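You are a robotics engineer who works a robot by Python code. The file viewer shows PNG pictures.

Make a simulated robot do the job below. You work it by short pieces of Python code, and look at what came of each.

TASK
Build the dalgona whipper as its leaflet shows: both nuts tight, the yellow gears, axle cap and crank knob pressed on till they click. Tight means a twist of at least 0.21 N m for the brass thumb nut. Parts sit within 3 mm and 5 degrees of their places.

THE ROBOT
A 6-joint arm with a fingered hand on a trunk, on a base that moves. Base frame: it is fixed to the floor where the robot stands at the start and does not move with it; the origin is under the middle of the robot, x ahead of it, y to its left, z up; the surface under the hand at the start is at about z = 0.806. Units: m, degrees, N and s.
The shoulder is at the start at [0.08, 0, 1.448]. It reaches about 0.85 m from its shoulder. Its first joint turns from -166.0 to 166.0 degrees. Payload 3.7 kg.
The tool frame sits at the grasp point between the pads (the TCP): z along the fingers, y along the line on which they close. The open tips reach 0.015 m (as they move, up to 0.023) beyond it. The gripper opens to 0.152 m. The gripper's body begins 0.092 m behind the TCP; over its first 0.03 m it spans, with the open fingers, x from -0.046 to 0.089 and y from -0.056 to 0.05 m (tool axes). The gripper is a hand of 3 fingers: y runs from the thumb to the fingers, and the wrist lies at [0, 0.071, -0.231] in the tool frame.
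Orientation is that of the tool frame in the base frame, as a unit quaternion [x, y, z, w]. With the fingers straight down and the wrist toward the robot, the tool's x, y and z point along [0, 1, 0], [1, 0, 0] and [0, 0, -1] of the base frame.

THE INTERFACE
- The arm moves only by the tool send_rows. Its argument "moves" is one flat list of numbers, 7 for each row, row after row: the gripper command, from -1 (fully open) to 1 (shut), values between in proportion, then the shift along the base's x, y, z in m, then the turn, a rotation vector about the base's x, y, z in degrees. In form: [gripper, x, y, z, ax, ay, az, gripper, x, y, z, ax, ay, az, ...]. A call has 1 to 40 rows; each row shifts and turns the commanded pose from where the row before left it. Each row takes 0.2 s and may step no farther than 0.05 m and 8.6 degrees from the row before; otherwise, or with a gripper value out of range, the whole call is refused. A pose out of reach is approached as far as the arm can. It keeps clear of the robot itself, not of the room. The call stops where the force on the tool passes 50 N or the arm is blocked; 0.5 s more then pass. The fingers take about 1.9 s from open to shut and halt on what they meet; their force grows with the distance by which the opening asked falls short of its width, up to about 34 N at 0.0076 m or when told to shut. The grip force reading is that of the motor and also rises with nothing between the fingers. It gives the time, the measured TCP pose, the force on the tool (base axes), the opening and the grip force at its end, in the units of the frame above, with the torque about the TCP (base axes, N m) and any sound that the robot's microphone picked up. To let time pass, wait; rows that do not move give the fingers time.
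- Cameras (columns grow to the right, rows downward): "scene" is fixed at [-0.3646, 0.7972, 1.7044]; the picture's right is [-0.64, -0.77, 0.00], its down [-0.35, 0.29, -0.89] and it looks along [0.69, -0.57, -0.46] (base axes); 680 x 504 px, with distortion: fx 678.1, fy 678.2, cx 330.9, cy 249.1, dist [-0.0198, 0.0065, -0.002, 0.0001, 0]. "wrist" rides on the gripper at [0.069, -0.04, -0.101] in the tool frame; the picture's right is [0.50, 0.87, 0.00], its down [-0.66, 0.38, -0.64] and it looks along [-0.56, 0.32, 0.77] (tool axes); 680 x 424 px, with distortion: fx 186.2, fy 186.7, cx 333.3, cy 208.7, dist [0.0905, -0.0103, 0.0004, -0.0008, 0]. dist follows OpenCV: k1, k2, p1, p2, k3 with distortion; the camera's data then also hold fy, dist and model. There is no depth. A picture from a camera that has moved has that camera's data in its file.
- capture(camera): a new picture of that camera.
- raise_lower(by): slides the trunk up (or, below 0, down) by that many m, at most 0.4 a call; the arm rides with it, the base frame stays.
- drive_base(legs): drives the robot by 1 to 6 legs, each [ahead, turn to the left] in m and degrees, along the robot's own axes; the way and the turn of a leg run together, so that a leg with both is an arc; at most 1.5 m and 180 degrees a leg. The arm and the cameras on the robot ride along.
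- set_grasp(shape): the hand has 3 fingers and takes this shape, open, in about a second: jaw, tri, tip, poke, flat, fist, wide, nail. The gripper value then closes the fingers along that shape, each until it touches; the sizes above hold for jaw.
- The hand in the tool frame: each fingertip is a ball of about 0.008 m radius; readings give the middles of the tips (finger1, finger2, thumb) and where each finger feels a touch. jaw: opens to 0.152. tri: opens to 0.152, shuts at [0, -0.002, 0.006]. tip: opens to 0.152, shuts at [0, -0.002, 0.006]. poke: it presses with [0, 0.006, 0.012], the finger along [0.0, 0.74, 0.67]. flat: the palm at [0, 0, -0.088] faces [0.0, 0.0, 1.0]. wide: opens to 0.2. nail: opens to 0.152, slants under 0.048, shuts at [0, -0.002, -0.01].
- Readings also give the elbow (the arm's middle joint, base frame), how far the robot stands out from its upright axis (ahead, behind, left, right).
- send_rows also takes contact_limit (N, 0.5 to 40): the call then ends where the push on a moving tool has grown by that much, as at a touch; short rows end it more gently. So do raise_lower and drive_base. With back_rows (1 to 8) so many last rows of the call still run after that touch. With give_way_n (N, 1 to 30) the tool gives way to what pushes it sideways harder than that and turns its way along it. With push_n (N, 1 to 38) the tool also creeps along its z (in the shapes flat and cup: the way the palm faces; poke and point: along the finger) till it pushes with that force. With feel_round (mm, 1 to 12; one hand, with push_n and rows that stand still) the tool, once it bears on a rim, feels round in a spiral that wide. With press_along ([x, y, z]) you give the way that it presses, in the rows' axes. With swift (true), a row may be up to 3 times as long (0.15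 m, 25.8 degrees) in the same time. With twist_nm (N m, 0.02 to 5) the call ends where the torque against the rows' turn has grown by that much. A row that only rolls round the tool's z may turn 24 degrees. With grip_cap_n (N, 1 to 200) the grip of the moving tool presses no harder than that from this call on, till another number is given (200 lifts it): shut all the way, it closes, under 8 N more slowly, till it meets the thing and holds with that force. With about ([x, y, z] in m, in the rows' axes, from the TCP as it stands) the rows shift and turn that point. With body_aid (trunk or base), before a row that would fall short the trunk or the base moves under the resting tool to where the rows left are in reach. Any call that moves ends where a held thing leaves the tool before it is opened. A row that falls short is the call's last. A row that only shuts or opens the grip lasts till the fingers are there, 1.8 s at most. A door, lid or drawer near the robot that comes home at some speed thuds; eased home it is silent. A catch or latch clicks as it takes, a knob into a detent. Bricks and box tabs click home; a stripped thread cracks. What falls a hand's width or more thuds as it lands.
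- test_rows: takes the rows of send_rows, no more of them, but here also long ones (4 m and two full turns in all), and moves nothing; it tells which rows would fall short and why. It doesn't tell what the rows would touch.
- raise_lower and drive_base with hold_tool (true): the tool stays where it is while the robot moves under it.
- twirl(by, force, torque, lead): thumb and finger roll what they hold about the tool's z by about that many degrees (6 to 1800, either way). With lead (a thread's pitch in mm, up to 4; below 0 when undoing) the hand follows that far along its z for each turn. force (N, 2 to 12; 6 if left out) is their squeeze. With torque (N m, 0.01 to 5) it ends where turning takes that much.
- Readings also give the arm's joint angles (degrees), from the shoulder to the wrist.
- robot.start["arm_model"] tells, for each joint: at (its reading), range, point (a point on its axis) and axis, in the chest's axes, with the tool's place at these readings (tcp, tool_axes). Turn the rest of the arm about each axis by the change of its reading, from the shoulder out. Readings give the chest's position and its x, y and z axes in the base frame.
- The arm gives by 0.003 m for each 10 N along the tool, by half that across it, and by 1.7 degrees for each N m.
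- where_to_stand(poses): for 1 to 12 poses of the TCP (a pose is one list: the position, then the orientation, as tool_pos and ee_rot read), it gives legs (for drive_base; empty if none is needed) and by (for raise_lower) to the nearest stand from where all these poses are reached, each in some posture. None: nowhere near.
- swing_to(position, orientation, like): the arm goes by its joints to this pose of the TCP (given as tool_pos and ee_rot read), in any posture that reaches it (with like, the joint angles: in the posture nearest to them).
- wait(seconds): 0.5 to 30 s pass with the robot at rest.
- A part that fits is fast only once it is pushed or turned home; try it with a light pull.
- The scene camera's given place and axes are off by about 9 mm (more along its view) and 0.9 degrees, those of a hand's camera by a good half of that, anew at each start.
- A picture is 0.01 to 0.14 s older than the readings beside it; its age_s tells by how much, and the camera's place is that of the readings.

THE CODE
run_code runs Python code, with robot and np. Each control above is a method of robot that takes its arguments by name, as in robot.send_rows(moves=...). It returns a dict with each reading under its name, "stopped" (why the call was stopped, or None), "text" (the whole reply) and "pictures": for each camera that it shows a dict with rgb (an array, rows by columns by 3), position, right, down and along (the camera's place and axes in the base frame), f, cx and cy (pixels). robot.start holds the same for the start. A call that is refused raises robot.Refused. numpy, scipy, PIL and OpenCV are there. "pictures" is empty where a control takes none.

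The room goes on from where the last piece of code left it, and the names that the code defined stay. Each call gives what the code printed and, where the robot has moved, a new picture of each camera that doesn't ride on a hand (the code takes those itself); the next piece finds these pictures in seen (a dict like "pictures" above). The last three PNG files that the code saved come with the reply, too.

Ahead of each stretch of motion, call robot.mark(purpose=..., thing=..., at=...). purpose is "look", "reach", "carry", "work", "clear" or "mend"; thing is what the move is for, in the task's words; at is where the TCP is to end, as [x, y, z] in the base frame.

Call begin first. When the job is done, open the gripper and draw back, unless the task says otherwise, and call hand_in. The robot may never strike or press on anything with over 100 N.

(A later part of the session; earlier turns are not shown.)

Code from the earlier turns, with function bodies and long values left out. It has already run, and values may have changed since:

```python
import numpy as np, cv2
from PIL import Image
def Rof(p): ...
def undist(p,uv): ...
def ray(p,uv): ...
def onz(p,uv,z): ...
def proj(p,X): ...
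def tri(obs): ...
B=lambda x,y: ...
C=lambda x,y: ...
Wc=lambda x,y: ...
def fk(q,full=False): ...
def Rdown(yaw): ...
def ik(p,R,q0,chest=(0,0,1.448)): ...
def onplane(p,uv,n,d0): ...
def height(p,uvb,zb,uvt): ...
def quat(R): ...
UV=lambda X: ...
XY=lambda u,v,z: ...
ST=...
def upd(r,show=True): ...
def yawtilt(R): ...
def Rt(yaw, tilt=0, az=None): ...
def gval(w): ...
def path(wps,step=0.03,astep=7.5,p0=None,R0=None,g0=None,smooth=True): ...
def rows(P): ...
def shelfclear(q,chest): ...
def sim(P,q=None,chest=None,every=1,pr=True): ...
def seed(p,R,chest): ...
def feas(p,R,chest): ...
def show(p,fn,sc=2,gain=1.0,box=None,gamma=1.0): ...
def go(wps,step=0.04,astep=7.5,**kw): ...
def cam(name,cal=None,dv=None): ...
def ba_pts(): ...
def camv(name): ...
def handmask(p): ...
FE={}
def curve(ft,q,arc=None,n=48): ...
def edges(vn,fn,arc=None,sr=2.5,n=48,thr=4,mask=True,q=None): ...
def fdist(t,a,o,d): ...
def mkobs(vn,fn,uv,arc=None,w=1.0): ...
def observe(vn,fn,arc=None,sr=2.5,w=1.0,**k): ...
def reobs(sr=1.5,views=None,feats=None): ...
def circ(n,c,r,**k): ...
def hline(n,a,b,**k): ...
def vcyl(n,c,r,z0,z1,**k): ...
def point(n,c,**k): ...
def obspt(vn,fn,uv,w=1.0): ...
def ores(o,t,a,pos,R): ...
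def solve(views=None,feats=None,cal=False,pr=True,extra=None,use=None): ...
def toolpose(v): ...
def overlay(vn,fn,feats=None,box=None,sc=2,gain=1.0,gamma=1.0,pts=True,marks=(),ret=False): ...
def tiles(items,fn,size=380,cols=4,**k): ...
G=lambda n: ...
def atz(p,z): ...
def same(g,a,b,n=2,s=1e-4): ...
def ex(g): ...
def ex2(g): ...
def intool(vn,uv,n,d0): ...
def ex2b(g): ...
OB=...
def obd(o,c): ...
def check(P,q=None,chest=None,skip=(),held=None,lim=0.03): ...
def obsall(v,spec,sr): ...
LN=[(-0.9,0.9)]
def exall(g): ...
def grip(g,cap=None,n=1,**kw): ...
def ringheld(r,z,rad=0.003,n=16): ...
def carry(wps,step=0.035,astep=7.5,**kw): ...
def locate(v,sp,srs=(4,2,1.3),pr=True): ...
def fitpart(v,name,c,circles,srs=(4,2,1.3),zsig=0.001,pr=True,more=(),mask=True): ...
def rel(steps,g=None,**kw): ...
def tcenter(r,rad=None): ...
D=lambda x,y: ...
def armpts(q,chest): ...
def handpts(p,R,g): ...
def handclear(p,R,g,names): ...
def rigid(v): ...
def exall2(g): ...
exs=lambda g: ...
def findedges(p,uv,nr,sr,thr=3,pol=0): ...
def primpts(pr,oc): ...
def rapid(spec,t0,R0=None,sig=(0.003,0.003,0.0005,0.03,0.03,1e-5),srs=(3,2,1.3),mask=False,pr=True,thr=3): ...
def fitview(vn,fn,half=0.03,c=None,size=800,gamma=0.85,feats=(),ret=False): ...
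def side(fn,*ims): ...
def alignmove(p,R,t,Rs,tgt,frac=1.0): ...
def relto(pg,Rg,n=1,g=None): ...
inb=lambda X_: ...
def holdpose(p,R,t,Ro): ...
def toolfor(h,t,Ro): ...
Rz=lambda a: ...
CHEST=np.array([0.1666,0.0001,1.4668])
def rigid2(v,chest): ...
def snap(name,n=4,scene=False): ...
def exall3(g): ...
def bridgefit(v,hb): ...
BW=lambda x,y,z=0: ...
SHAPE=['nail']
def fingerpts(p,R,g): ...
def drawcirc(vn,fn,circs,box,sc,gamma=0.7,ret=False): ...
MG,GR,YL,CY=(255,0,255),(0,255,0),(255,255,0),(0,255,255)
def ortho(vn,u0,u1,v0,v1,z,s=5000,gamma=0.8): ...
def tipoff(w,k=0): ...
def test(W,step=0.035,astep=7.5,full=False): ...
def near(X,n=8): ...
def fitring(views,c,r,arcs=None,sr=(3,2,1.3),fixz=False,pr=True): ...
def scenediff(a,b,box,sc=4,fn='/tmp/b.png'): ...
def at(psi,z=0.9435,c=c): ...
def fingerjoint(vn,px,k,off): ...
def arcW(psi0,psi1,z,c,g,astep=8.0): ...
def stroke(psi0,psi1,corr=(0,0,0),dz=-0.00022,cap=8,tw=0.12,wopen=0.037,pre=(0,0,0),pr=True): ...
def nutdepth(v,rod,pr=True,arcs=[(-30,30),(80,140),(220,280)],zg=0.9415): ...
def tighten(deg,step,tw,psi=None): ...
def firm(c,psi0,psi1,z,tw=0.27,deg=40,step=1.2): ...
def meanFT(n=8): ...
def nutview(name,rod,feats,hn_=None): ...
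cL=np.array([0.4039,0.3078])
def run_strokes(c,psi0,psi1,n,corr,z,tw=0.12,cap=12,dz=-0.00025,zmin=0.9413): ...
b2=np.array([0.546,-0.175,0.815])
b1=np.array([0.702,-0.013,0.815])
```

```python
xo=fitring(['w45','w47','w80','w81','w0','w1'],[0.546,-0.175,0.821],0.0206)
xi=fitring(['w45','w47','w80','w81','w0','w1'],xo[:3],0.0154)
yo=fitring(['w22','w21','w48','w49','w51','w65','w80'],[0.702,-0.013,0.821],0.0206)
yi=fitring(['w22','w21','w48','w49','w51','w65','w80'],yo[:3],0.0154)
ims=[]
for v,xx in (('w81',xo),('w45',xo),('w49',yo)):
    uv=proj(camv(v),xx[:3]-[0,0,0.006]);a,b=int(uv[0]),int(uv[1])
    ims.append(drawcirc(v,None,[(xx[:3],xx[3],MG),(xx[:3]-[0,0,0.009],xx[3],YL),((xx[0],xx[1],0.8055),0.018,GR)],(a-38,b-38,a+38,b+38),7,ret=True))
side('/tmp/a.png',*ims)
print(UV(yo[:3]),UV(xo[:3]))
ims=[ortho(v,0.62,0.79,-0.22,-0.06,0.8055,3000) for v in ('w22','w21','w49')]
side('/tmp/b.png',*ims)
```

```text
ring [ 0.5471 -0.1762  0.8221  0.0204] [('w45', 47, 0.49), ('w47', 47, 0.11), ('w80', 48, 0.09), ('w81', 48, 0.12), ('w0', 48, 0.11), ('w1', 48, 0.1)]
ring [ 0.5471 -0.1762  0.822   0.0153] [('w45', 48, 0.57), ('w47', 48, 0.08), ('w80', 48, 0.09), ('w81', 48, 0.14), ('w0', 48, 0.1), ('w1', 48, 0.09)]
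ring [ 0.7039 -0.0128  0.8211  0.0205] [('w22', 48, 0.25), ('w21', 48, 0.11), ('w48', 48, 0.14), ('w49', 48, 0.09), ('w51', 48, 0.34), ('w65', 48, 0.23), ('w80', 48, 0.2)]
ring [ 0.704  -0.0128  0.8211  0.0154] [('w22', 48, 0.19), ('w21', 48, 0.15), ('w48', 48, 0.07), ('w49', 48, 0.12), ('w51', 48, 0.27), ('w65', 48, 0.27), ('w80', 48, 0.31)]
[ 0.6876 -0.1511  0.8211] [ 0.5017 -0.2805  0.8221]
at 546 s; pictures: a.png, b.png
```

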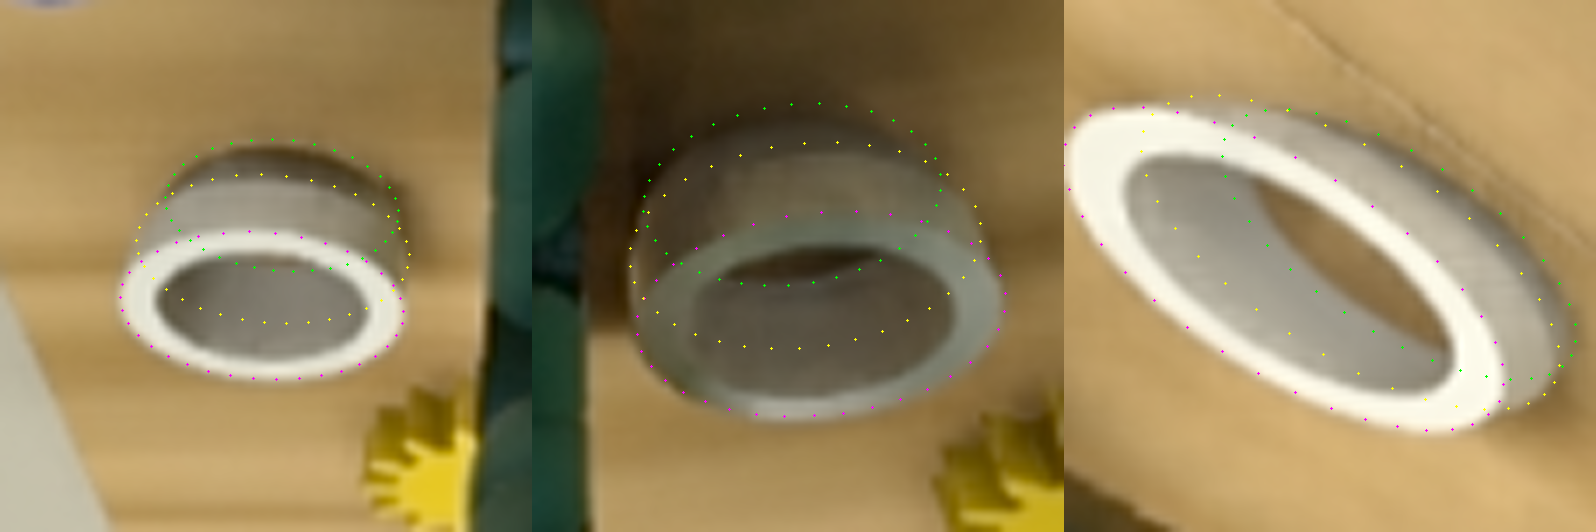

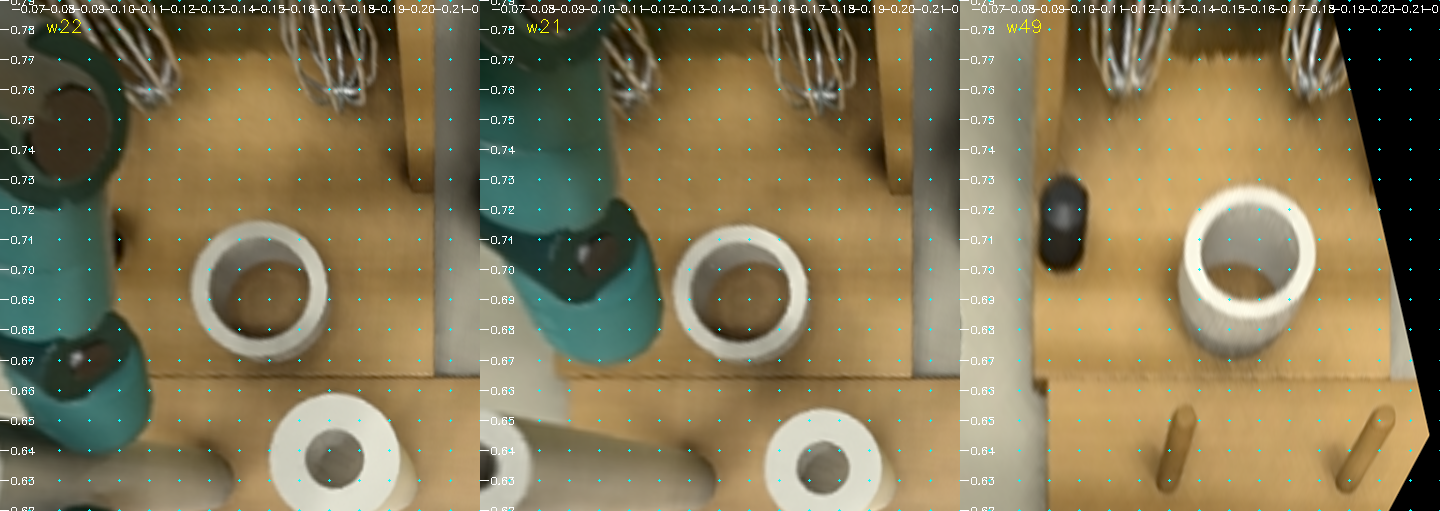

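```python
bush2=np.array([0.5471,-0.1762,0.8221]);bush1=np.array([0.7039,-0.0128,0.8211])
OB['bush2']=('c',bush2[0],bush2[1],0.0206,0.822);OB['bush1']=('c',bush1[0],bush1[1],0.0206,0.821);OB['nutL']=('c',cL[0],cL[1],0.0137,0.939)
robot.mark(purpose='clear',thing='second brass thumb nut',at=[0.409,0.298,0.985])
r=rel([(0,0,0),(0,0,0.012),(0.001,-0.002,0.018),(0.004,-0.008,0.015,0,0,3)],g=gval(0.042))
snap('w90',scene=True)
drawcirc('w90','/tmp/b.png',[((cL[0],cL[1],0.939),0.0135,MG)],(286,107,390,211),8)
robot.mark(purpose='reach',thing='white bushing',at=[bush2[0],bush2[1],0.8256])
r=upd(robot.set_grasp(shape='jaw'));ST['g']=-1.0;SHAPE[0]='jaw';print(r['fingertips'])
for psi in (95,105,115):
    W=[((0.47,0.21,1.0),Rt(155),gval(0.10)),((0.52,0.06,0.985),Rt(132),gval(0.07)),((0.54,-0.10,0.90),Rt(psi+6),gval(0.058)),((bush2[0],bush2[1],0.848),Rt(psi),gval(0.056),0.03)]
    test(W+[((bush2[0],bush2[1],0.8256),None,None)]);check(path(W+[((bush2[0],bush2[1],0.8256),None,None)],0.04),chest=CHEST,lim=0.025,skip=['bush2','mat','table'])
```

```text
t 549.2 p [0.4093 0.297  0.9826] yaw 162.02 tilt 0.26 F [0.0, 0.5, -0.1] T [-0.06, 0.01, 0.02] w 0.0419 gf 0.1 q [-73.2, 7.8, 0.0, 107.5, -43.0, -109.6, -105.9] STOP: None
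   > joints allow a turn about the tool's z of: [10.0, -70.0]
t 550.1 p [0.4092 0.2968 0.9824] yaw 162.02 tilt 0.26 F [-0.5, 1.3, -0.1] T [0.01, -0.01, 0.05] w 0.1436 gf 0.1 q [-73.2, 7.8, 0.0, 107.5, -43.0, -109.6, -105.9] STOP: None
[[0.0718, 0.0417, 0.0079], [-0.0719, 0.0421, 0.0072], [-0.0006, -0.0838, 0.0059]]
20 rows: every row is in reach
fingertips at the last pose, as now bent (base frame): [[0.473, -0.141, 0.82], [0.616, -0.129, 0.82], [0.555, -0.262, 0.821]]
rows 17 joint margin (np.float64(5.3), 0, 'j6') end q [  20.    4.   78.  -39.  -68. -104.]
   {'yg2/finger': (0.0109, 17), 'axle/finger': (0.0211, 4)}
20 rows: every row is in reach
fingertips at the last pose, as now bent (base frame): [[0.467, -0.155, 0.821], [0.608, -0.118, 0.82], [0.57, -0.26, 0.821]]
rows 17 joint margin (np.float64(5.3), 0, 'j6') end q [  21.    2.   80.  -36.  -61. -114.]
   {'yg2/finger': (0.0119, 17), 'axle/finger': (0.0211, 4)}
20 rows: every row is in reach
fingertips at the last pose, as now bent (base frame): [[0.464, -0.17, 0.821], [0.597, -0.108, 0.82], [0.584, -0.255, 0.821]]
rows 17 joint margin (np.float64(5.3), 0, 'j6') end q [  23.    1.   82.  -32.  -55. -125.]
   {'yg2/finger': (0.0148, 17), 'axle/finger': (0.0211, 4)}
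at 550 s; pictures: scene, b.png
```

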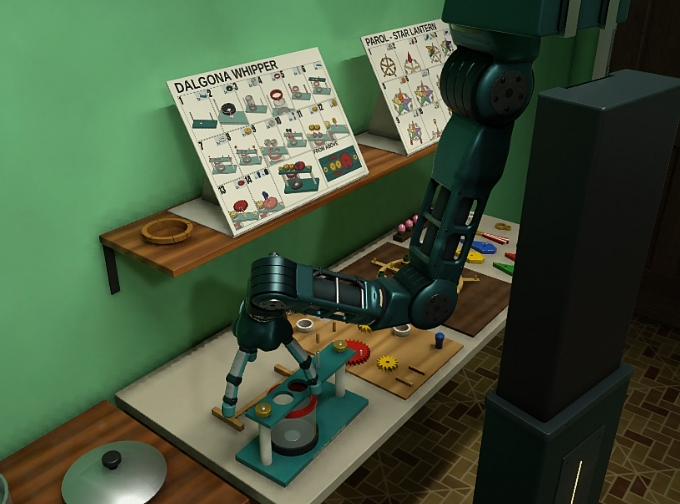

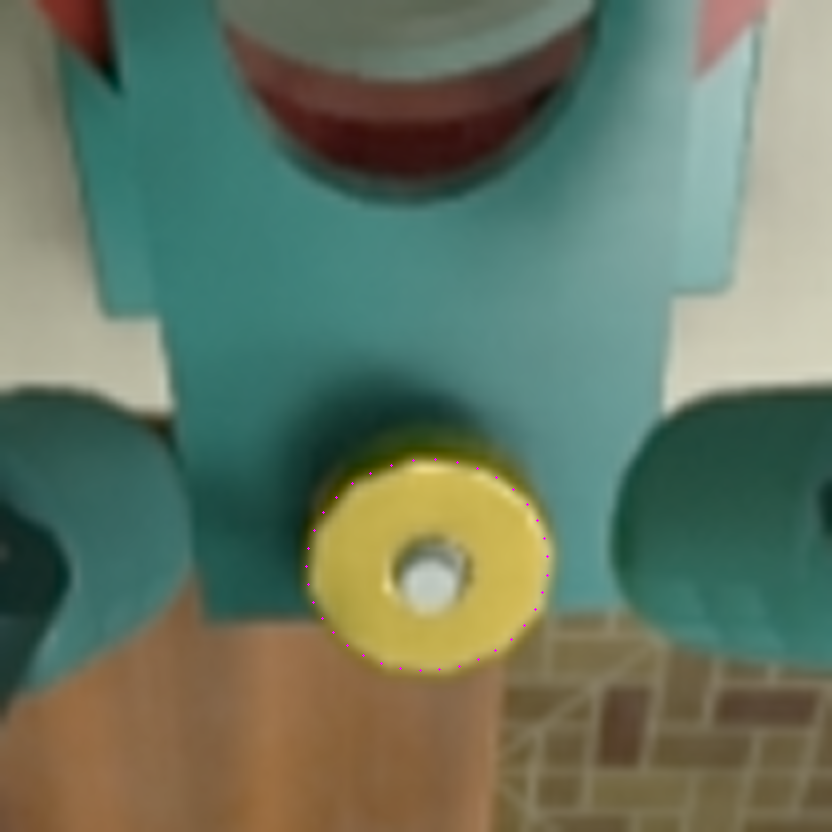

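```python
psi=115
W=[((0.47,0.21,1.0),Rt(155),gval(0.10)),((0.52,0.06,0.985),Rt(134),gval(0.07)),((0.54,-0.10,0.90),Rt(psi+6),gval(0.058)),((bush2[0],bush2[1]-0.001,0.848),Rt(psi),gval(0.056),0.03)]
r=go(W,0.04)
snap('w91');p,R=locate('w91',{'matF':LN,'matR':LN})
x2=fitring(['w91'],bush2,0.0205,fixz=True);xi=fitring(['w91'],bush2,0.0154,fixz=True);print(x2[:3]-p)
overlay('w91','/tmp/a.png',None,None,2,marks=[x2[:3]])
```

```text
t 553.9 p [ 0.5477 -0.1786  0.8522] yaw 114.82 tilt 0.11 F [0.5, 0.1, -0.3] T [-0.02, 0.01, 0.01] w 0.0573 gf 0.0 q [22.7, -0.1, 0.0, 88.1, -30.1, -60.0, -128.7] STOP: None
   > joints allow a turn about the tool's z of: [110.0, -30.0]
w91 dtool mm [-0.1  0.1  0. ] deg [0.03 0.01 0.01] sd [0.3 0.2 0.4]
   {'matF': (33, 0.09), 'matR': (18, 0.14)}
   tool [ 0.5484 -0.1777  0.8509] yaw 114.78 tilt 0.06 z axis [ 0.0008  0.0008 -1.    ]
ring [ 0.5475 -0.1767  0.8221  0.0204] [('w91', 48, 0.05)]
ring [ 0.5475 -0.1767  0.8221  0.0154] [('w91', 48, 0.06)]
[-0.0009  0.001  -0.0288]
at 554 s; pictures: scene, a.png
```

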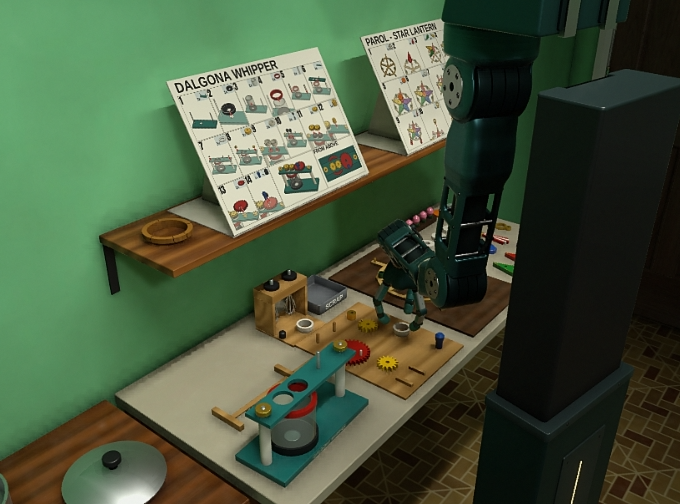

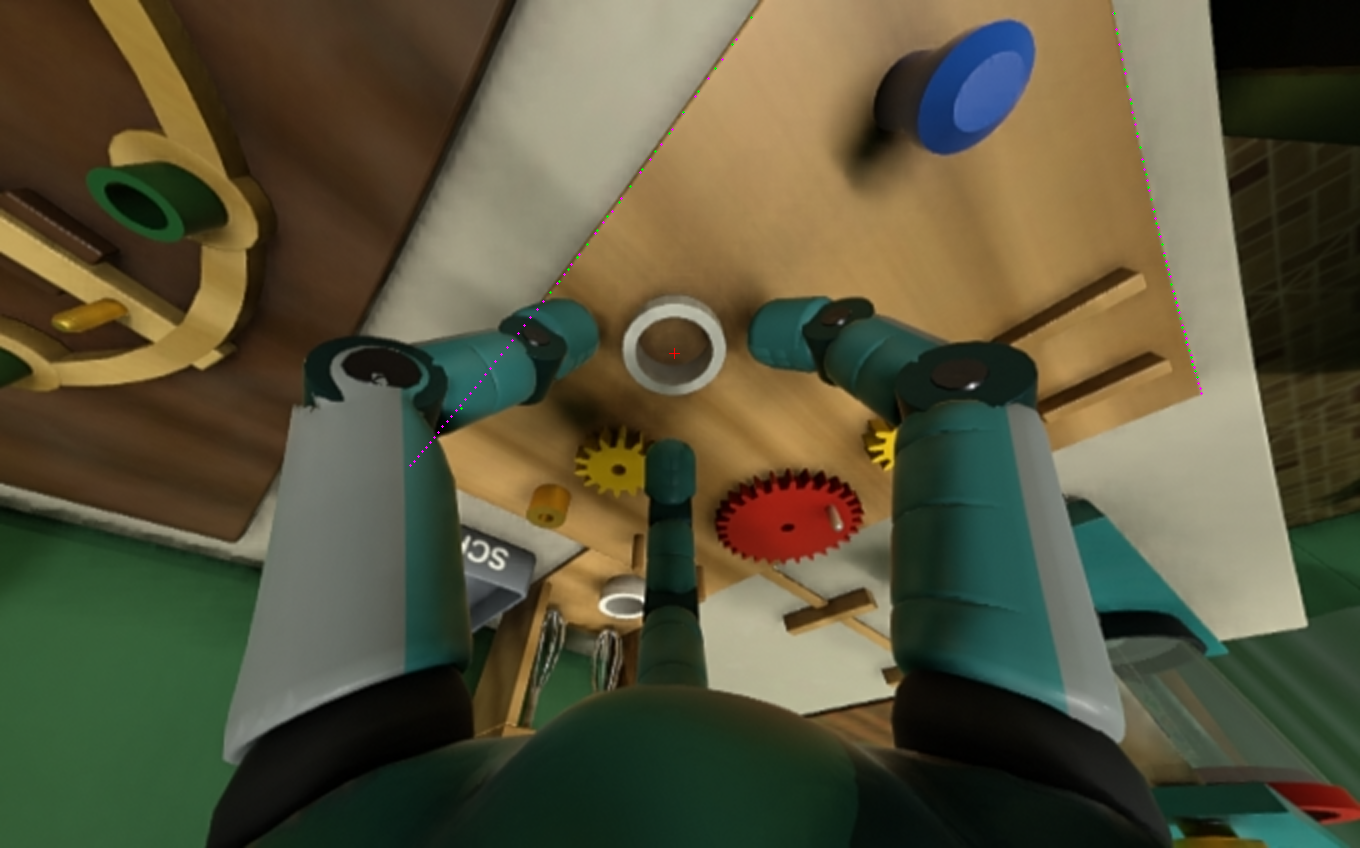

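```python
r=rel([(-0.0009,0.0005,-0.015),(0,0,-0.0103)],contact_limit=3)
r=grip(1.0,cap=9,n=2)
print(tcenter(r))
snap('w92');p,R=locate('w92',{'matF':LN,'matR':LN})
BM=[('c',0,0.0205,[(-35,35),(85,155),(205,275)]),('c',0,0.0154,None),('c',-0.008,0.0205,[(-25,25)])]
t,Ro=rapid({'w92':BM},[p[0],p[1],0.8221],sig=(0.002,0.002,0.0003,0.02,0.02,1e-5));hb=R.T@(t-p);print(hb)
fitview('w92','/tmp/a.png',0.035)
```

```text
t 555.3 p [ 0.549  -0.177   0.8265] yaw 114.82 tilt 0.16 F [-0.4, -0.5, -0.1] T [0.0, -0.01, -0.01] w 0.0573 gf 0.0 q [22.4, 0.8, 0.0, 81.6, -32.2, -55.2, -125.0] STOP: None
   > joints allow a turn about the tool's z of: [320.0, -30.0]
t 556.8 p [ 0.549  -0.1769  0.8267] yaw 114.82 tilt 0.16 F [-1.1, -0.5, 0.7] T [-0.04, -0.02, 0.01] w 0.0389 gf 9.0 q [22.4, 0.7, 0.0, 81.7, -32.2, -55.3, -125.0] STOP: None
   > mean force: [0.29, 0.19, 0.19]
   > touch: [[0.0194, 0.0102, 0.0059], [-0.0153, 0.0093, 0.0062], [0.0009, -0.0215, 0.0042]]
   > joints allow a turn about the tool's z of: [320.0, -30.0]
   tips [[0.0238, 0.0143, 0.0064], [-0.0203, 0.0121, 0.0055], [-0.0005, -0.0272, 0.0055]]
[ 0.0023 -0.0011  0.0205]
w92 dtool mm [ 0.2 -0.1 -0.1] deg [ 0.01 -0.01  0.01] sd [0.3 0.1 0.4]
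   {'matF': (32, 0.1), 'matR': (18, 0.1)}
   tool [ 0.5486 -0.1767  0.8263] yaw 114.81 tilt 0.14 z axis [ 0.0018 -0.0015 -1.    ]
fit [ 0.5476 -0.1772  0.8219] axis [0.0366 0.041  0.9985] yaw -0.04 sd [ 0.14  0.19  0.25 10.28 10.28  0.01] [('w92', 'c', 25, 0.11), ('w92', 'c', 39, 0.24)]
[ 0.0011 -0.0001  0.0045]
at 557 s; pictures: scene, a.png
```

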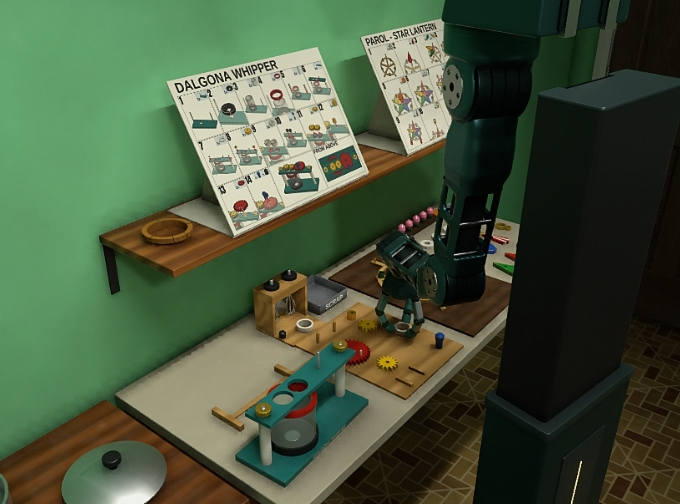

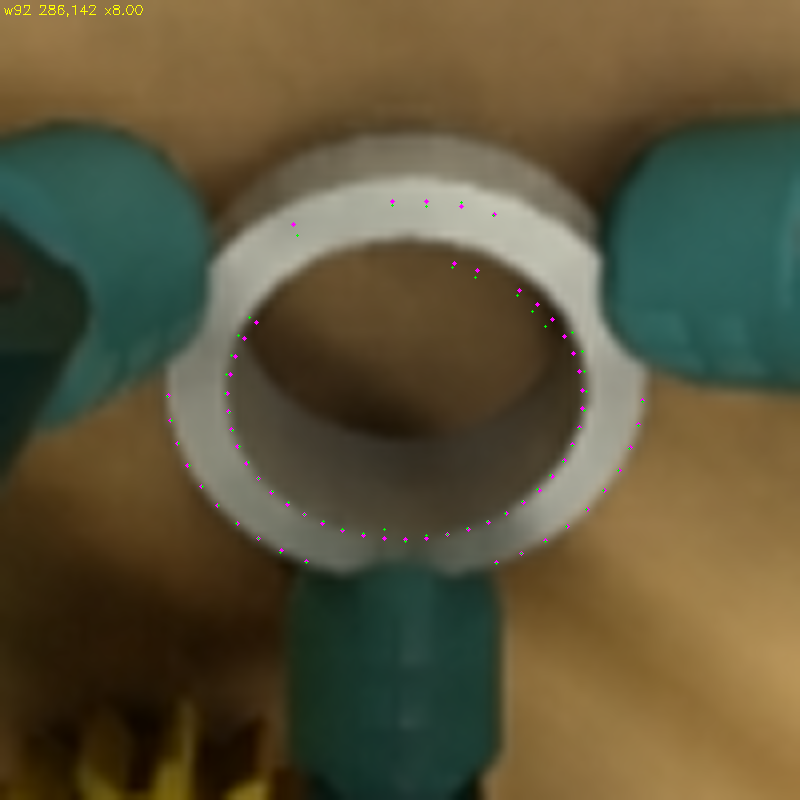

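```python
t,Ro=rapid({'w92':BM},p+R@np.array([0.0025,-0.001,0.0043]),sig=(0.002,0.002,0.0003,0.02,0.02,1e-5));hb=R.T@(t-p);print(hb)
hA=np.array([0.4286,0.2153,0.924]);hB=np.array([0.4179,0.2558,0.924]);print(FE['hA']['par'],FE['hB']['par'])
robot.mark(purpose='carry',thing='white bushing',at=[hA[0],hA[1],0.94])
Rg=Rt(165);pt=hA+[0,0,0.016+0.007]-Rg@hb
W=[(p+[0,0,0.022],None,1.0,0.011),((0.54,-0.06,0.915),Rt(124),1.0),((0.515,0.09,0.975),Rt(145),1.0),((0.475,0.20,0.975),Rt(160),1.0),(pt+[0.004,0,0.012],Rg,1.0),(pt,Rg,1.0)]
held=[(hb+[0.016*np.cos(a),0.016*np.sin(a),z],0.005) for a in np.radians(np.arange(0,360,45)) for z in (0.004,0.011)]
t=test(W);check(path(W,0.035),chest=CHEST,lim=0.02,skip=['bush2','mat','table'],held=held)
if 'every row' in t:
    r=carry(W);OB.pop('bush2')
    FA={'bF':LN,'bB':LN,'bR':LN,'hB':None,'baseB':LN,'baseR':LN}
    snap('w93',scene=True);p,R=locate('w93',FA)
    t,Ro=rapid({'w93':BM},p+R@hb,sig=(0.001,0.001,0.0005,0.02,0.02,1e-5),srs=(2,1.3));print('in hand',R.T@(t-p),'off',t-hA)
    overlay('w93','/tmp/b.png',None,None,2);fitview('w93','/tmp/a.png',0.04,feats=['hA'])
```

```text
fit [ 0.5468 -0.1782  0.8221] axis [-0.0113 -0.0106  0.9999] yaw -0.00 sd [0.1  0.12 0.22 8.26 9.07 0.01] [('w92', 'c', 30, 0.04), ('w92', 'c', 48, 0.12), ('w92', 'c', 7, 0.06)]
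[ 0.0022 -0.0006  0.0042]
[0.4286 0.2153 0.924  0.0187] [0.4179 0.2558 0.924  0.0188]
18 rows: every row is in reach
fingertips at the last pose, as now bent (base frame): [[0.408, 0.197, 0.943], [0.421, 0.239, 0.943], [0.454, 0.21, 0.944]]
rows 18 joint margin (np.float64(14.6), 17, 'j6') end q [ -64.   -5.  116.  -40.  -99. -111.]
   {'br5/held': (0.007, 18), 'br6/held': (0.007, 18), 'br7/held': (0.007, 18), 'br8/held': (0.007, 18), 'br4/held': (0.0073, 18), 'br9/held': (0.0079, 18), 'br5/finger': (0.0127, 18), 'br6/finger': (0.0127, 18), 'br7/finger': (0.0127, 18), 'br8/finger': (0.0127, 18), 'br9/finger': (0.0149, 18), 'axle/held': (0.0178, 14), 'br4/finger': (0.0186, 18), 'glass/held': (0.019, 18), 'axle/finger': (0.0196, 14)}
t 560.9 p [0.427  0.219  0.9476] yaw 165.05 tilt 0.23 F [0.9, -0.3, 0.0] T [-0.01, 0.0, -0.01] w 0.0388 gf 8.7 q [-64.6, -5.1, 0.0, 114.9, -39.7, -98.7, -110.6] STOP: None
   > touch: [[0.0187, 0.0102, 0.0048], [-0.0148, 0.0095, 0.0065], [0.0014, -0.0208, 0.0058]]
   > joints allow a turn about the tool's z of: [20.0, -60.0]
w93 dtool mm [-0.3 -0.4 -0.1] deg [-0.03  0.05  0.  ] sd [0.2 0.3 0.2]
   {'bF': (28, 0.16), 'bB': (27, 0.07), 'hB': (23, 0.14), 'baseB': (24, 0.35)}
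   tool [0.4268 0.2187 0.9484] yaw 165.00 tilt 0.18 z axis [-0.0027 -0.0017 -1.    ]
fit [0.4272 0.2156 0.9451] axis [0.0011 0.0043 1.    ] yaw -0.00 sd [ 0.1   0.18  0.3   9.41 10.25  0.01] [('w93', 'c', 30, 0.24), ('w93', 'c', 48, 0.17), ('w93', 'c', 7, 0.49)]
in hand [ 0.0028 -0.0012  0.0032] off [-0.0014  0.0003  0.0211]
at 561 s; pictures: scene, b.png, a.png
```

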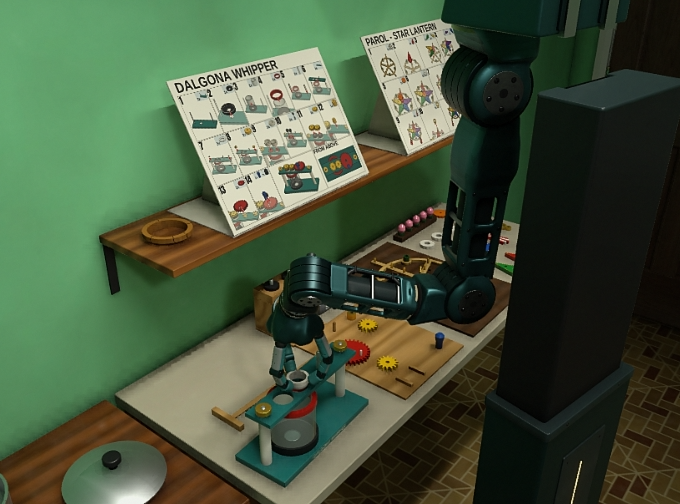

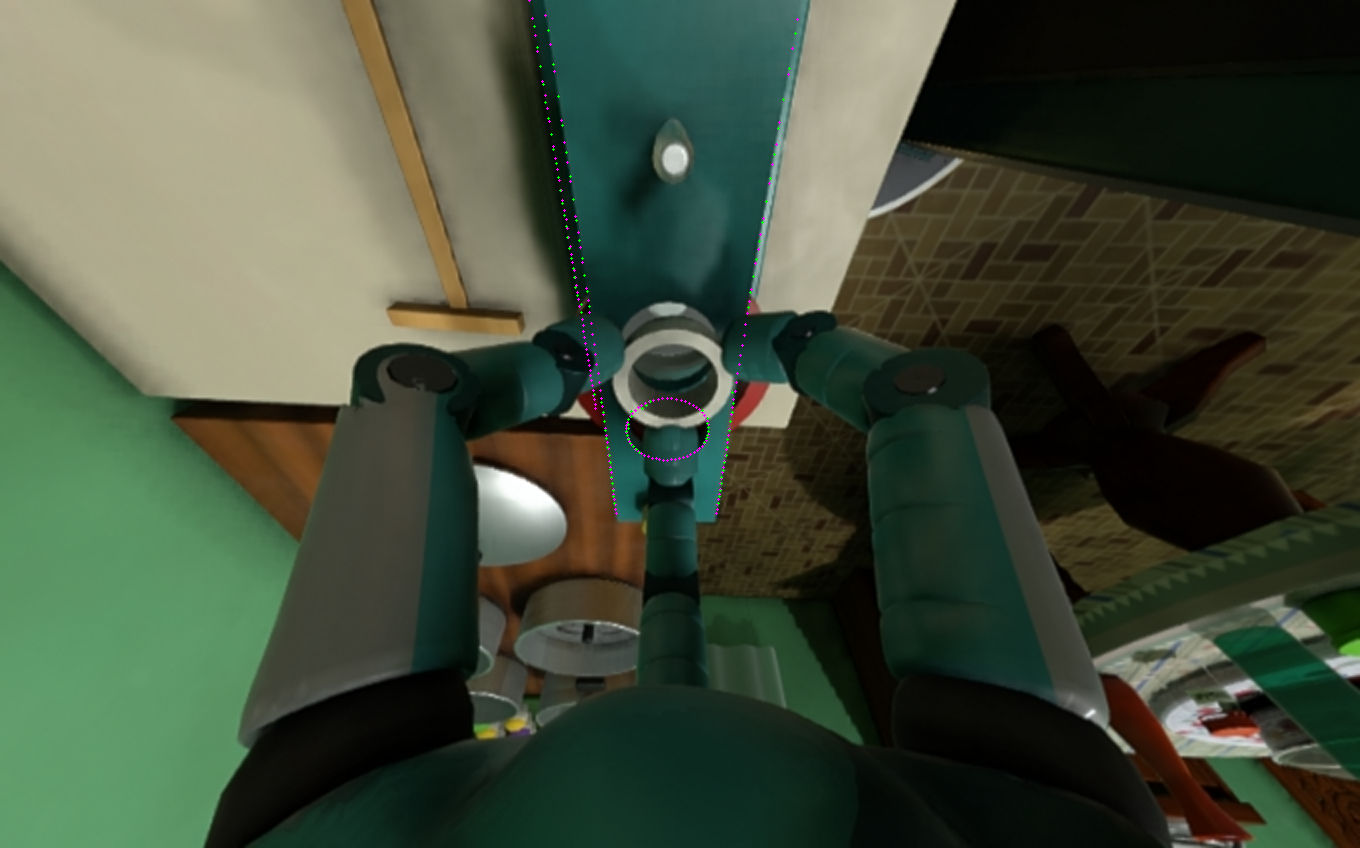

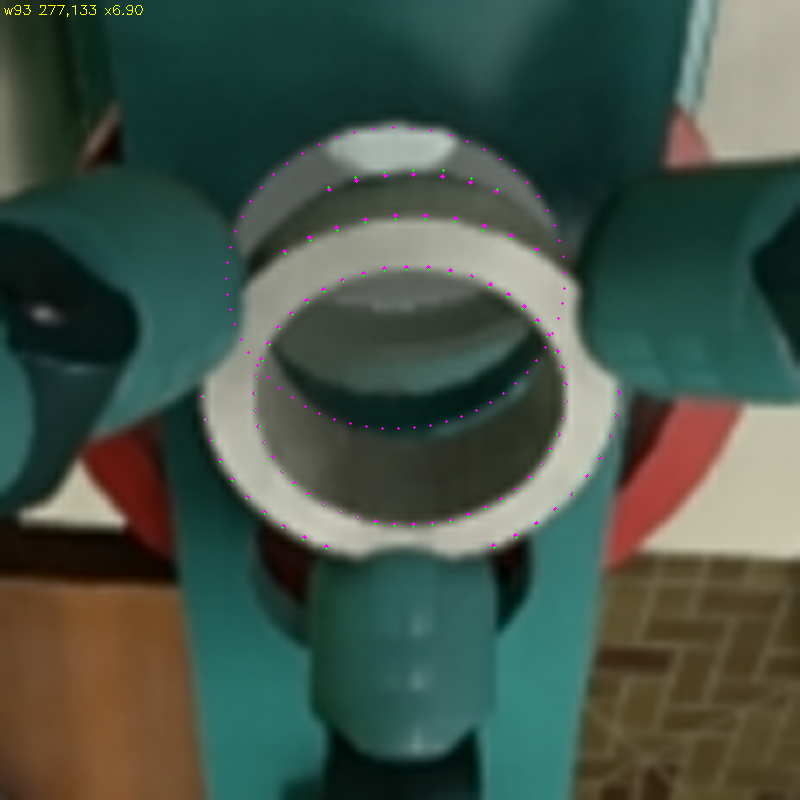

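```python
r=rel([(0.0015,-0.0006,-0.002),(0,0,-0.002),(0,0,-0.002),(0,0,-0.002),(0,0,-0.002),(0,0,-0.001)],g=1.0,contact_limit=2.5)
snap('w94',scene=True);p,R=locate('w94',FA)
t,Ro=rapid({'w94':BM},p+R@hb,sig=(0.001,0.001,0.0005,0.02,0.02,1e-5),srs=(2,1.3));print('in hand',R.T@(t-p),'off',t-hA)
fitview('w94','/tmp/a.png',0.04,feats=['hA'])
```

```text
t 562.3 p [0.4301 0.2183 0.9385] yaw 165.05 tilt 0.16 F [-0.5, -0.4, 0.5] T [-0.01, -0.03, 0.01] w 0.0382 gf 9.0 q [-64.1, -5.4, 0.0, 112.9, -39.3, -96.7, -109.6] STOP: None
   > touch: [[0.0186, 0.0097, 0.0047], [-0.0139, 0.0086, 0.0051], [0.0007, -0.0221, 0.0049]]
   > joints allow a turn about the tool's z of: [30.0, -60.0]
w94 dtool mm [-0.3 -0.2  0.3] deg [-0.01  0.07  0.02] sd [0.2 0.3 0.2]
   {'bF': (28, 0.11), 'bB': (28, 0.13), 'hB': (22, 0.22), 'baseB': (22, 0.26)}
   tool [0.4287 0.2182 0.9385] yaw 165.02 tilt 0.26 z axis [-0.0045 -0.0009 -1.    ]
fit [0.429  0.2155 0.9349] axis [ 0.0132 -0.0269  0.9996] yaw 0.01 sd [0.09 0.16 0.28 8.6  9.74 0.01] [('w94', 'c', 29, 0.09), ('w94', 'c', 48, 0.15), ('w94', 'c', 7, 0.11)]
in hand [ 0.0025 -0.001   0.0036] off [0.0004 0.0002 0.0109]
at 562 s; pictures: scene, a.png
```

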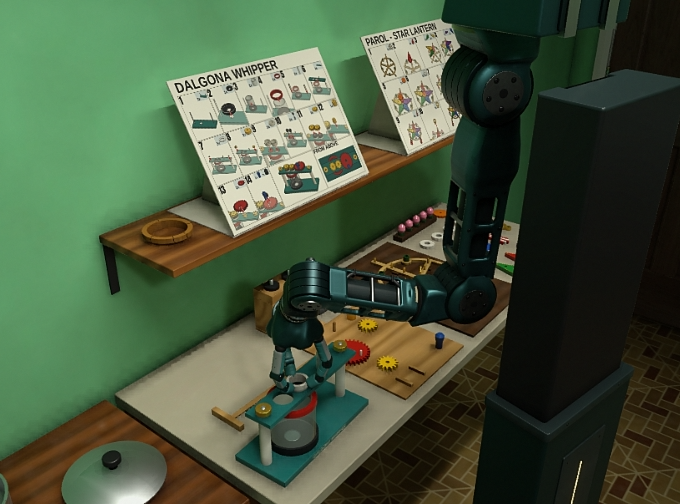

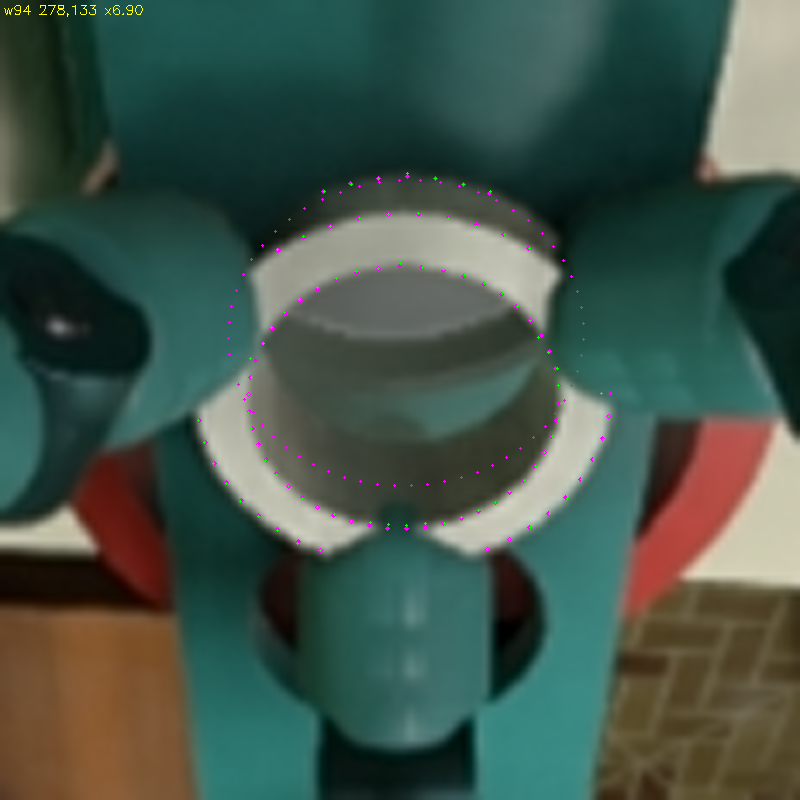

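```python
robot.mark(purpose='clear',thing='white bushing',at=[0.432,0.214,0.975])
r=rel([(0,0,0),(0,0,0.012),(0.003,-0.002,0.02)],g=gval(0.054))
snap('w95',scene=True);p,R=locate('w95',FA)
t,Ro=rapid({'w95':[('c',0,0.0205,None),('c',0,0.0154,None),('c',-0.008,0.0205,[(-45,45)])],'Sw95':[('c',0,0.0205,[(90,270)]),('c',0,0.0154,None)]},hA+[0,0,0.008],sig=(0.001,0.001,0.002,0.03,0.03,1e-5),srs=(2,1.3));print('off',t-hA)
side('/tmp/a.png',fitview('w95',None,0.04,ret=True),fitview('Sw95',None,0.04,ret=True))
```

```text
t 564.2 p [0.4321 0.214  0.969 ] yaw 164.89 tilt 0.16 F [0.1, 0.7, 0.7] T [0.04, 0.0, 0.0] w 0.0532 gf 0.1 q [-62.9, -4.6, 0.0, 119.0, -39.8, -101.4, -114.8] STOP: None
   > joints allow a turn about the tool's z of: [20.0, -50.0]
w95 dtool mm [-0.6 -0.4  0. ] deg [-0.02  0.04  0.06] sd [0.2 0.3 0.3]
   {'bF': (29, 0.11), 'bB': (31, 0.13), 'hB': (31, 0.19), 'baseB': (22, 0.25)}
   tool [0.4321 0.213  0.9694] yaw 164.94 tilt 0.22 z axis [-0.0035 -0.0014 -1.    ]
fit [0.4288 0.2149 0.932 ] axis [-0.0009  0.0024  1.    ] yaw 0.00 sd [ 0.08  0.1   0.19  9.06 11.76  0.01] [('w95', 'c', 48, 0.06), ('w95', 'c', 48, 0.11), ('w95', 'c', 9, 0.21), ('Sw95', 'c', 24, 0.2), ('Sw95', 'c', 48, 0.2)]
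off [ 0.0002 -0.0004  0.008 ]
at 564 s; pictures: scene, a.png
```

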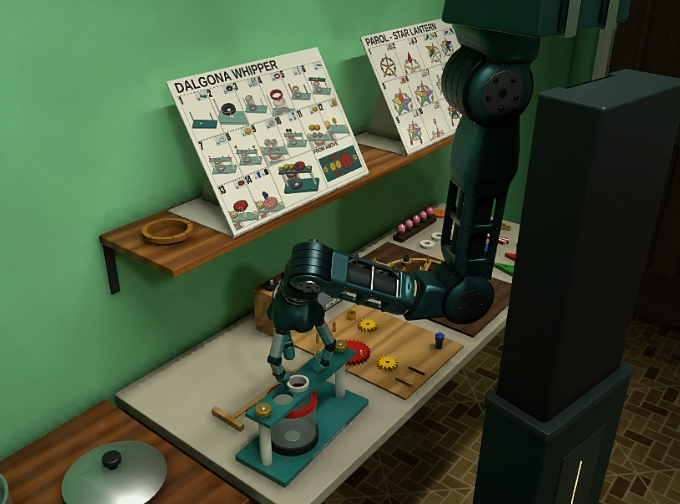

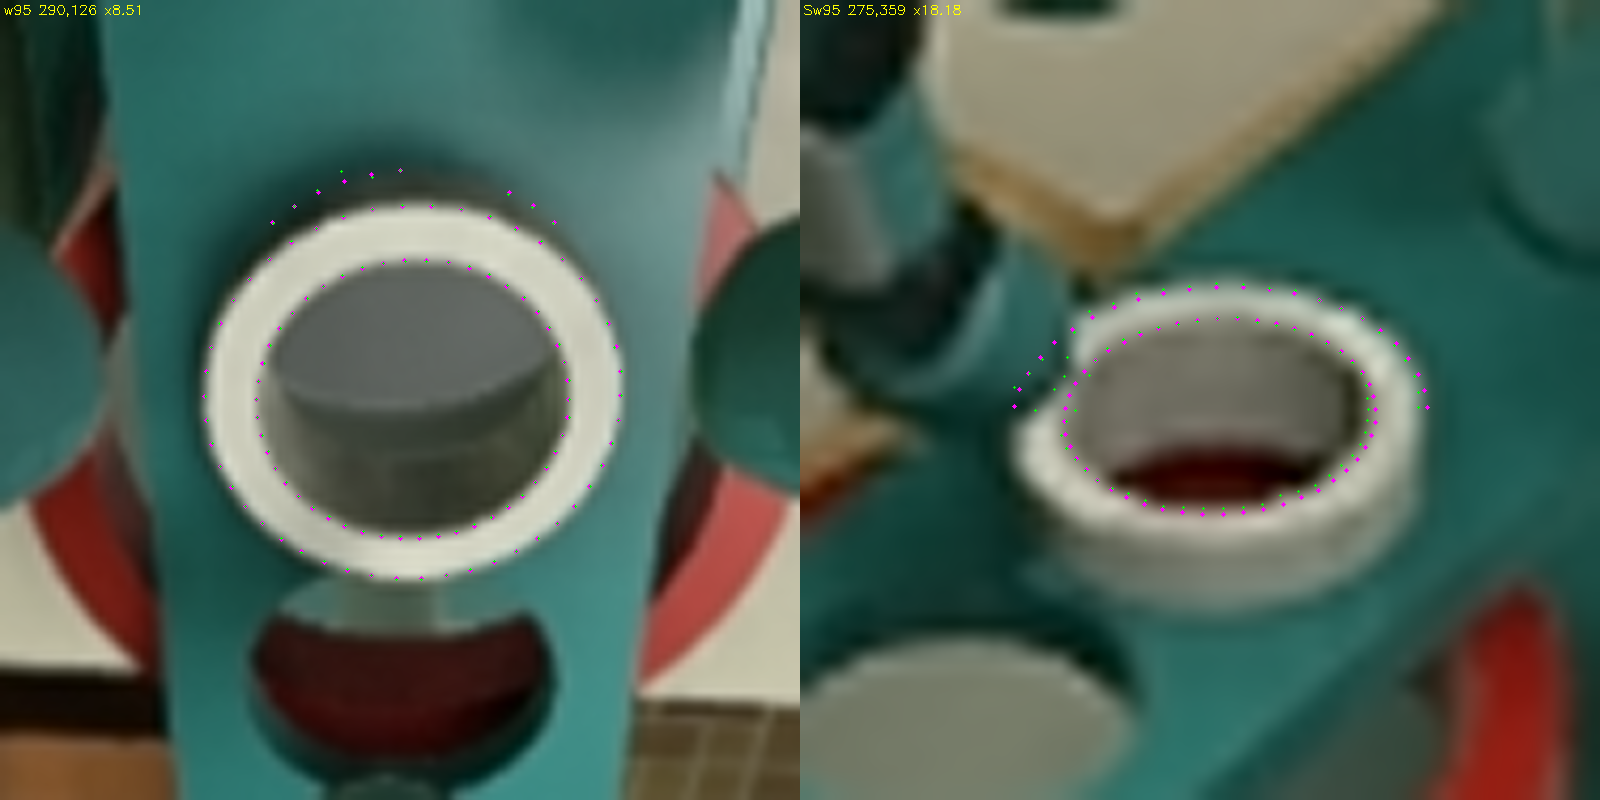

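```python
OB['bushA']=('c',hA[0],hA[1],0.0206,0.932)
print(near(XY(0.7215,-0.14,0.907),12))
# rack's front edge in several views
def drawlines(vn,segs,box,sc,gamma=0.75):
    q=camv(vn);im=overlay(vn,None,[],box,sc,gamma=gamma,ret=True,pts=False);T=lambda uv:tuple(int(round(x)) for x in (uv-box[:2]+0.5)*sc-0.5)
    for a,b,col in segs:
        for uv in proj(q,np.linspace(XY(*a),XY(*b),25)):
            if np.abs(uv).max()<3000: cv2.circle(im,T(uv),1,col,-1)
    cv2.putText(im,vn,(3,14),0,0.5,(255,255,0),1)
    return im
def rackseg(u0=0.7215,u1=0.782,v0=-0.202,v1=-0.082,z1=0.911,z0=0.903):
    return [((u0,v0,z1),(u0,v1,z1),MG),((u0,v0,z0),(u0,v1,z0),GR),((u1,v0,z1),(u1,v1,z1),MG),((u0,v0,z1),(u1,v0,z1),MG),((u0,v1,z1),(u1,v1,z1),MG),((u0,v1,z1),(u0,v1,0.805),CY),((u0,v0,z1),(u0,v0,0.805),CY)]
def crop(vn,c,h):
    q=camv(vn);H,W=q['rgb'].shape[:2];uv=proj(q,np.array(c));x0=int(np.clip(uv[0]-h,0,W-2*h));y0=int(np.clip(uv[1]-h,0,H-2*h));return (x0,y0,x0+2*h,y0+2*h)
c=XY(0.74,-0.14,0.89)
ims=[drawlines(v,rackseg(),crop(v,c,h),500/(2*h)) for v,h in (('w21',125),('w22',125),('w52',125),('w53',100),('w28',125),('Sw95',50))]
Image.fromarray(np.vstack([np.hstack(ims[:3]),np.hstack(ims[3:])])).save('/tmp/a.png')
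```

```text
['w22', 'w21', 'w29', 'w28', 'w75', 'w55', 'w58', 'w52', 'w76', 'w77', 'w91', 'w71']
at 564 s; pictures: a.png
```

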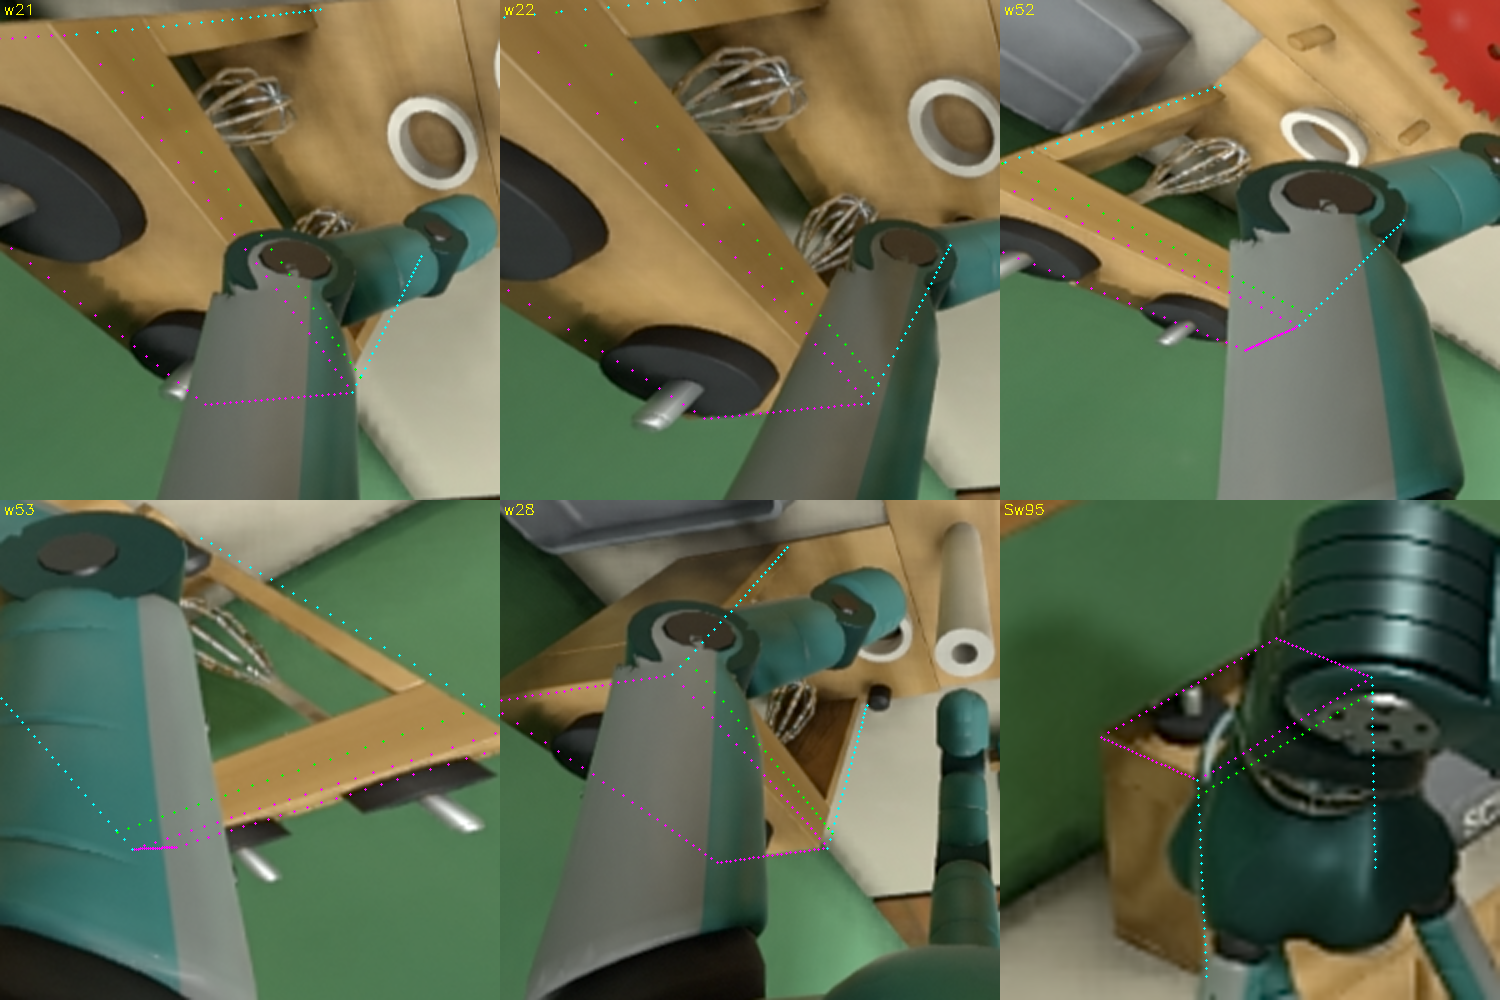

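```python
from scipy.optimize import least_squares
def tilepx(v,h,x,y):
    b=crop(v,c,h);s=500/(2*h);return np.array([b[0]+(x+0.5)/s-0.5,b[1]+(y+0.5)/s-0.5])
def fitvline(pts,x0):
    def f(x):
        out=[]
        for v,px in pts:
            uv=proj(camv(v),np.array([XY(x[0],vv,x[1]) for vv in np.linspace(-0.23,-0.05,400)]));i=np.argmin(((uv-px)**2).sum(1));i=min(i,398);tg=uv[i+1]-uv[i];tg/=np.linalg.norm(tg)
            out.append((px-uv[i])@np.array([-tg[1],tg[0]]))
        return out
    s=least_squares(f,x0,diff_step=1e-4);print(s.x,np.round(s.fun,1));return s.x
top=[('w21',tilepx('w21',125,47,30)),('w21',tilepx('w21',125,225,240)),('w22',tilepx('w22',125,5,40)),('w22',tilepx('w22',125,300,345)),('w53',tilepx('w53',100,225,320)),('w53',tilepx('w53',100,495,236))]
bot=[('w21',tilepx('w21',125,168,57)),('w21',tilepx('w21',125,280,228)),('w22',tilepx('w22',125,125,37)),('w22',tilepx('w22',125,320,278)),('w53',tilepx('w53',100,213,262)),('w53',tilepx('w53',100,428,181)),('w52',tilepx('w52',125,47,171)),('w52',tilepx('w52',125,230,250))]
xt=fitvline(top,[0.727,0.9135]);xb=fitvline(bot,[0.727,0.893])
ims=[drawlines(v,rackseg(xt[0],0.783,-0.202,-0.082,xt[1],xb[1]),crop(v,c,h),500/(2*h)) for v,h in (('w21',125),('w22',125),('w52',125),('w53',100),('w28',125),('Sw90',45))]
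Image.fromarray(np.vstack([np.hstack(ims[:3]),np.hstack(ims[3:])])).save('/tmp/a.png')
```

```text
[0.7255 0.9111] [ 1.7 -0.6 -1.7  0.9 -0.1  0.5]
[0.7243 0.8914] [-2.1 -0.1  0.9  0.1 -1.2 -1.4  5.4 -1.8]
at 564 s; pictures: a.png
```

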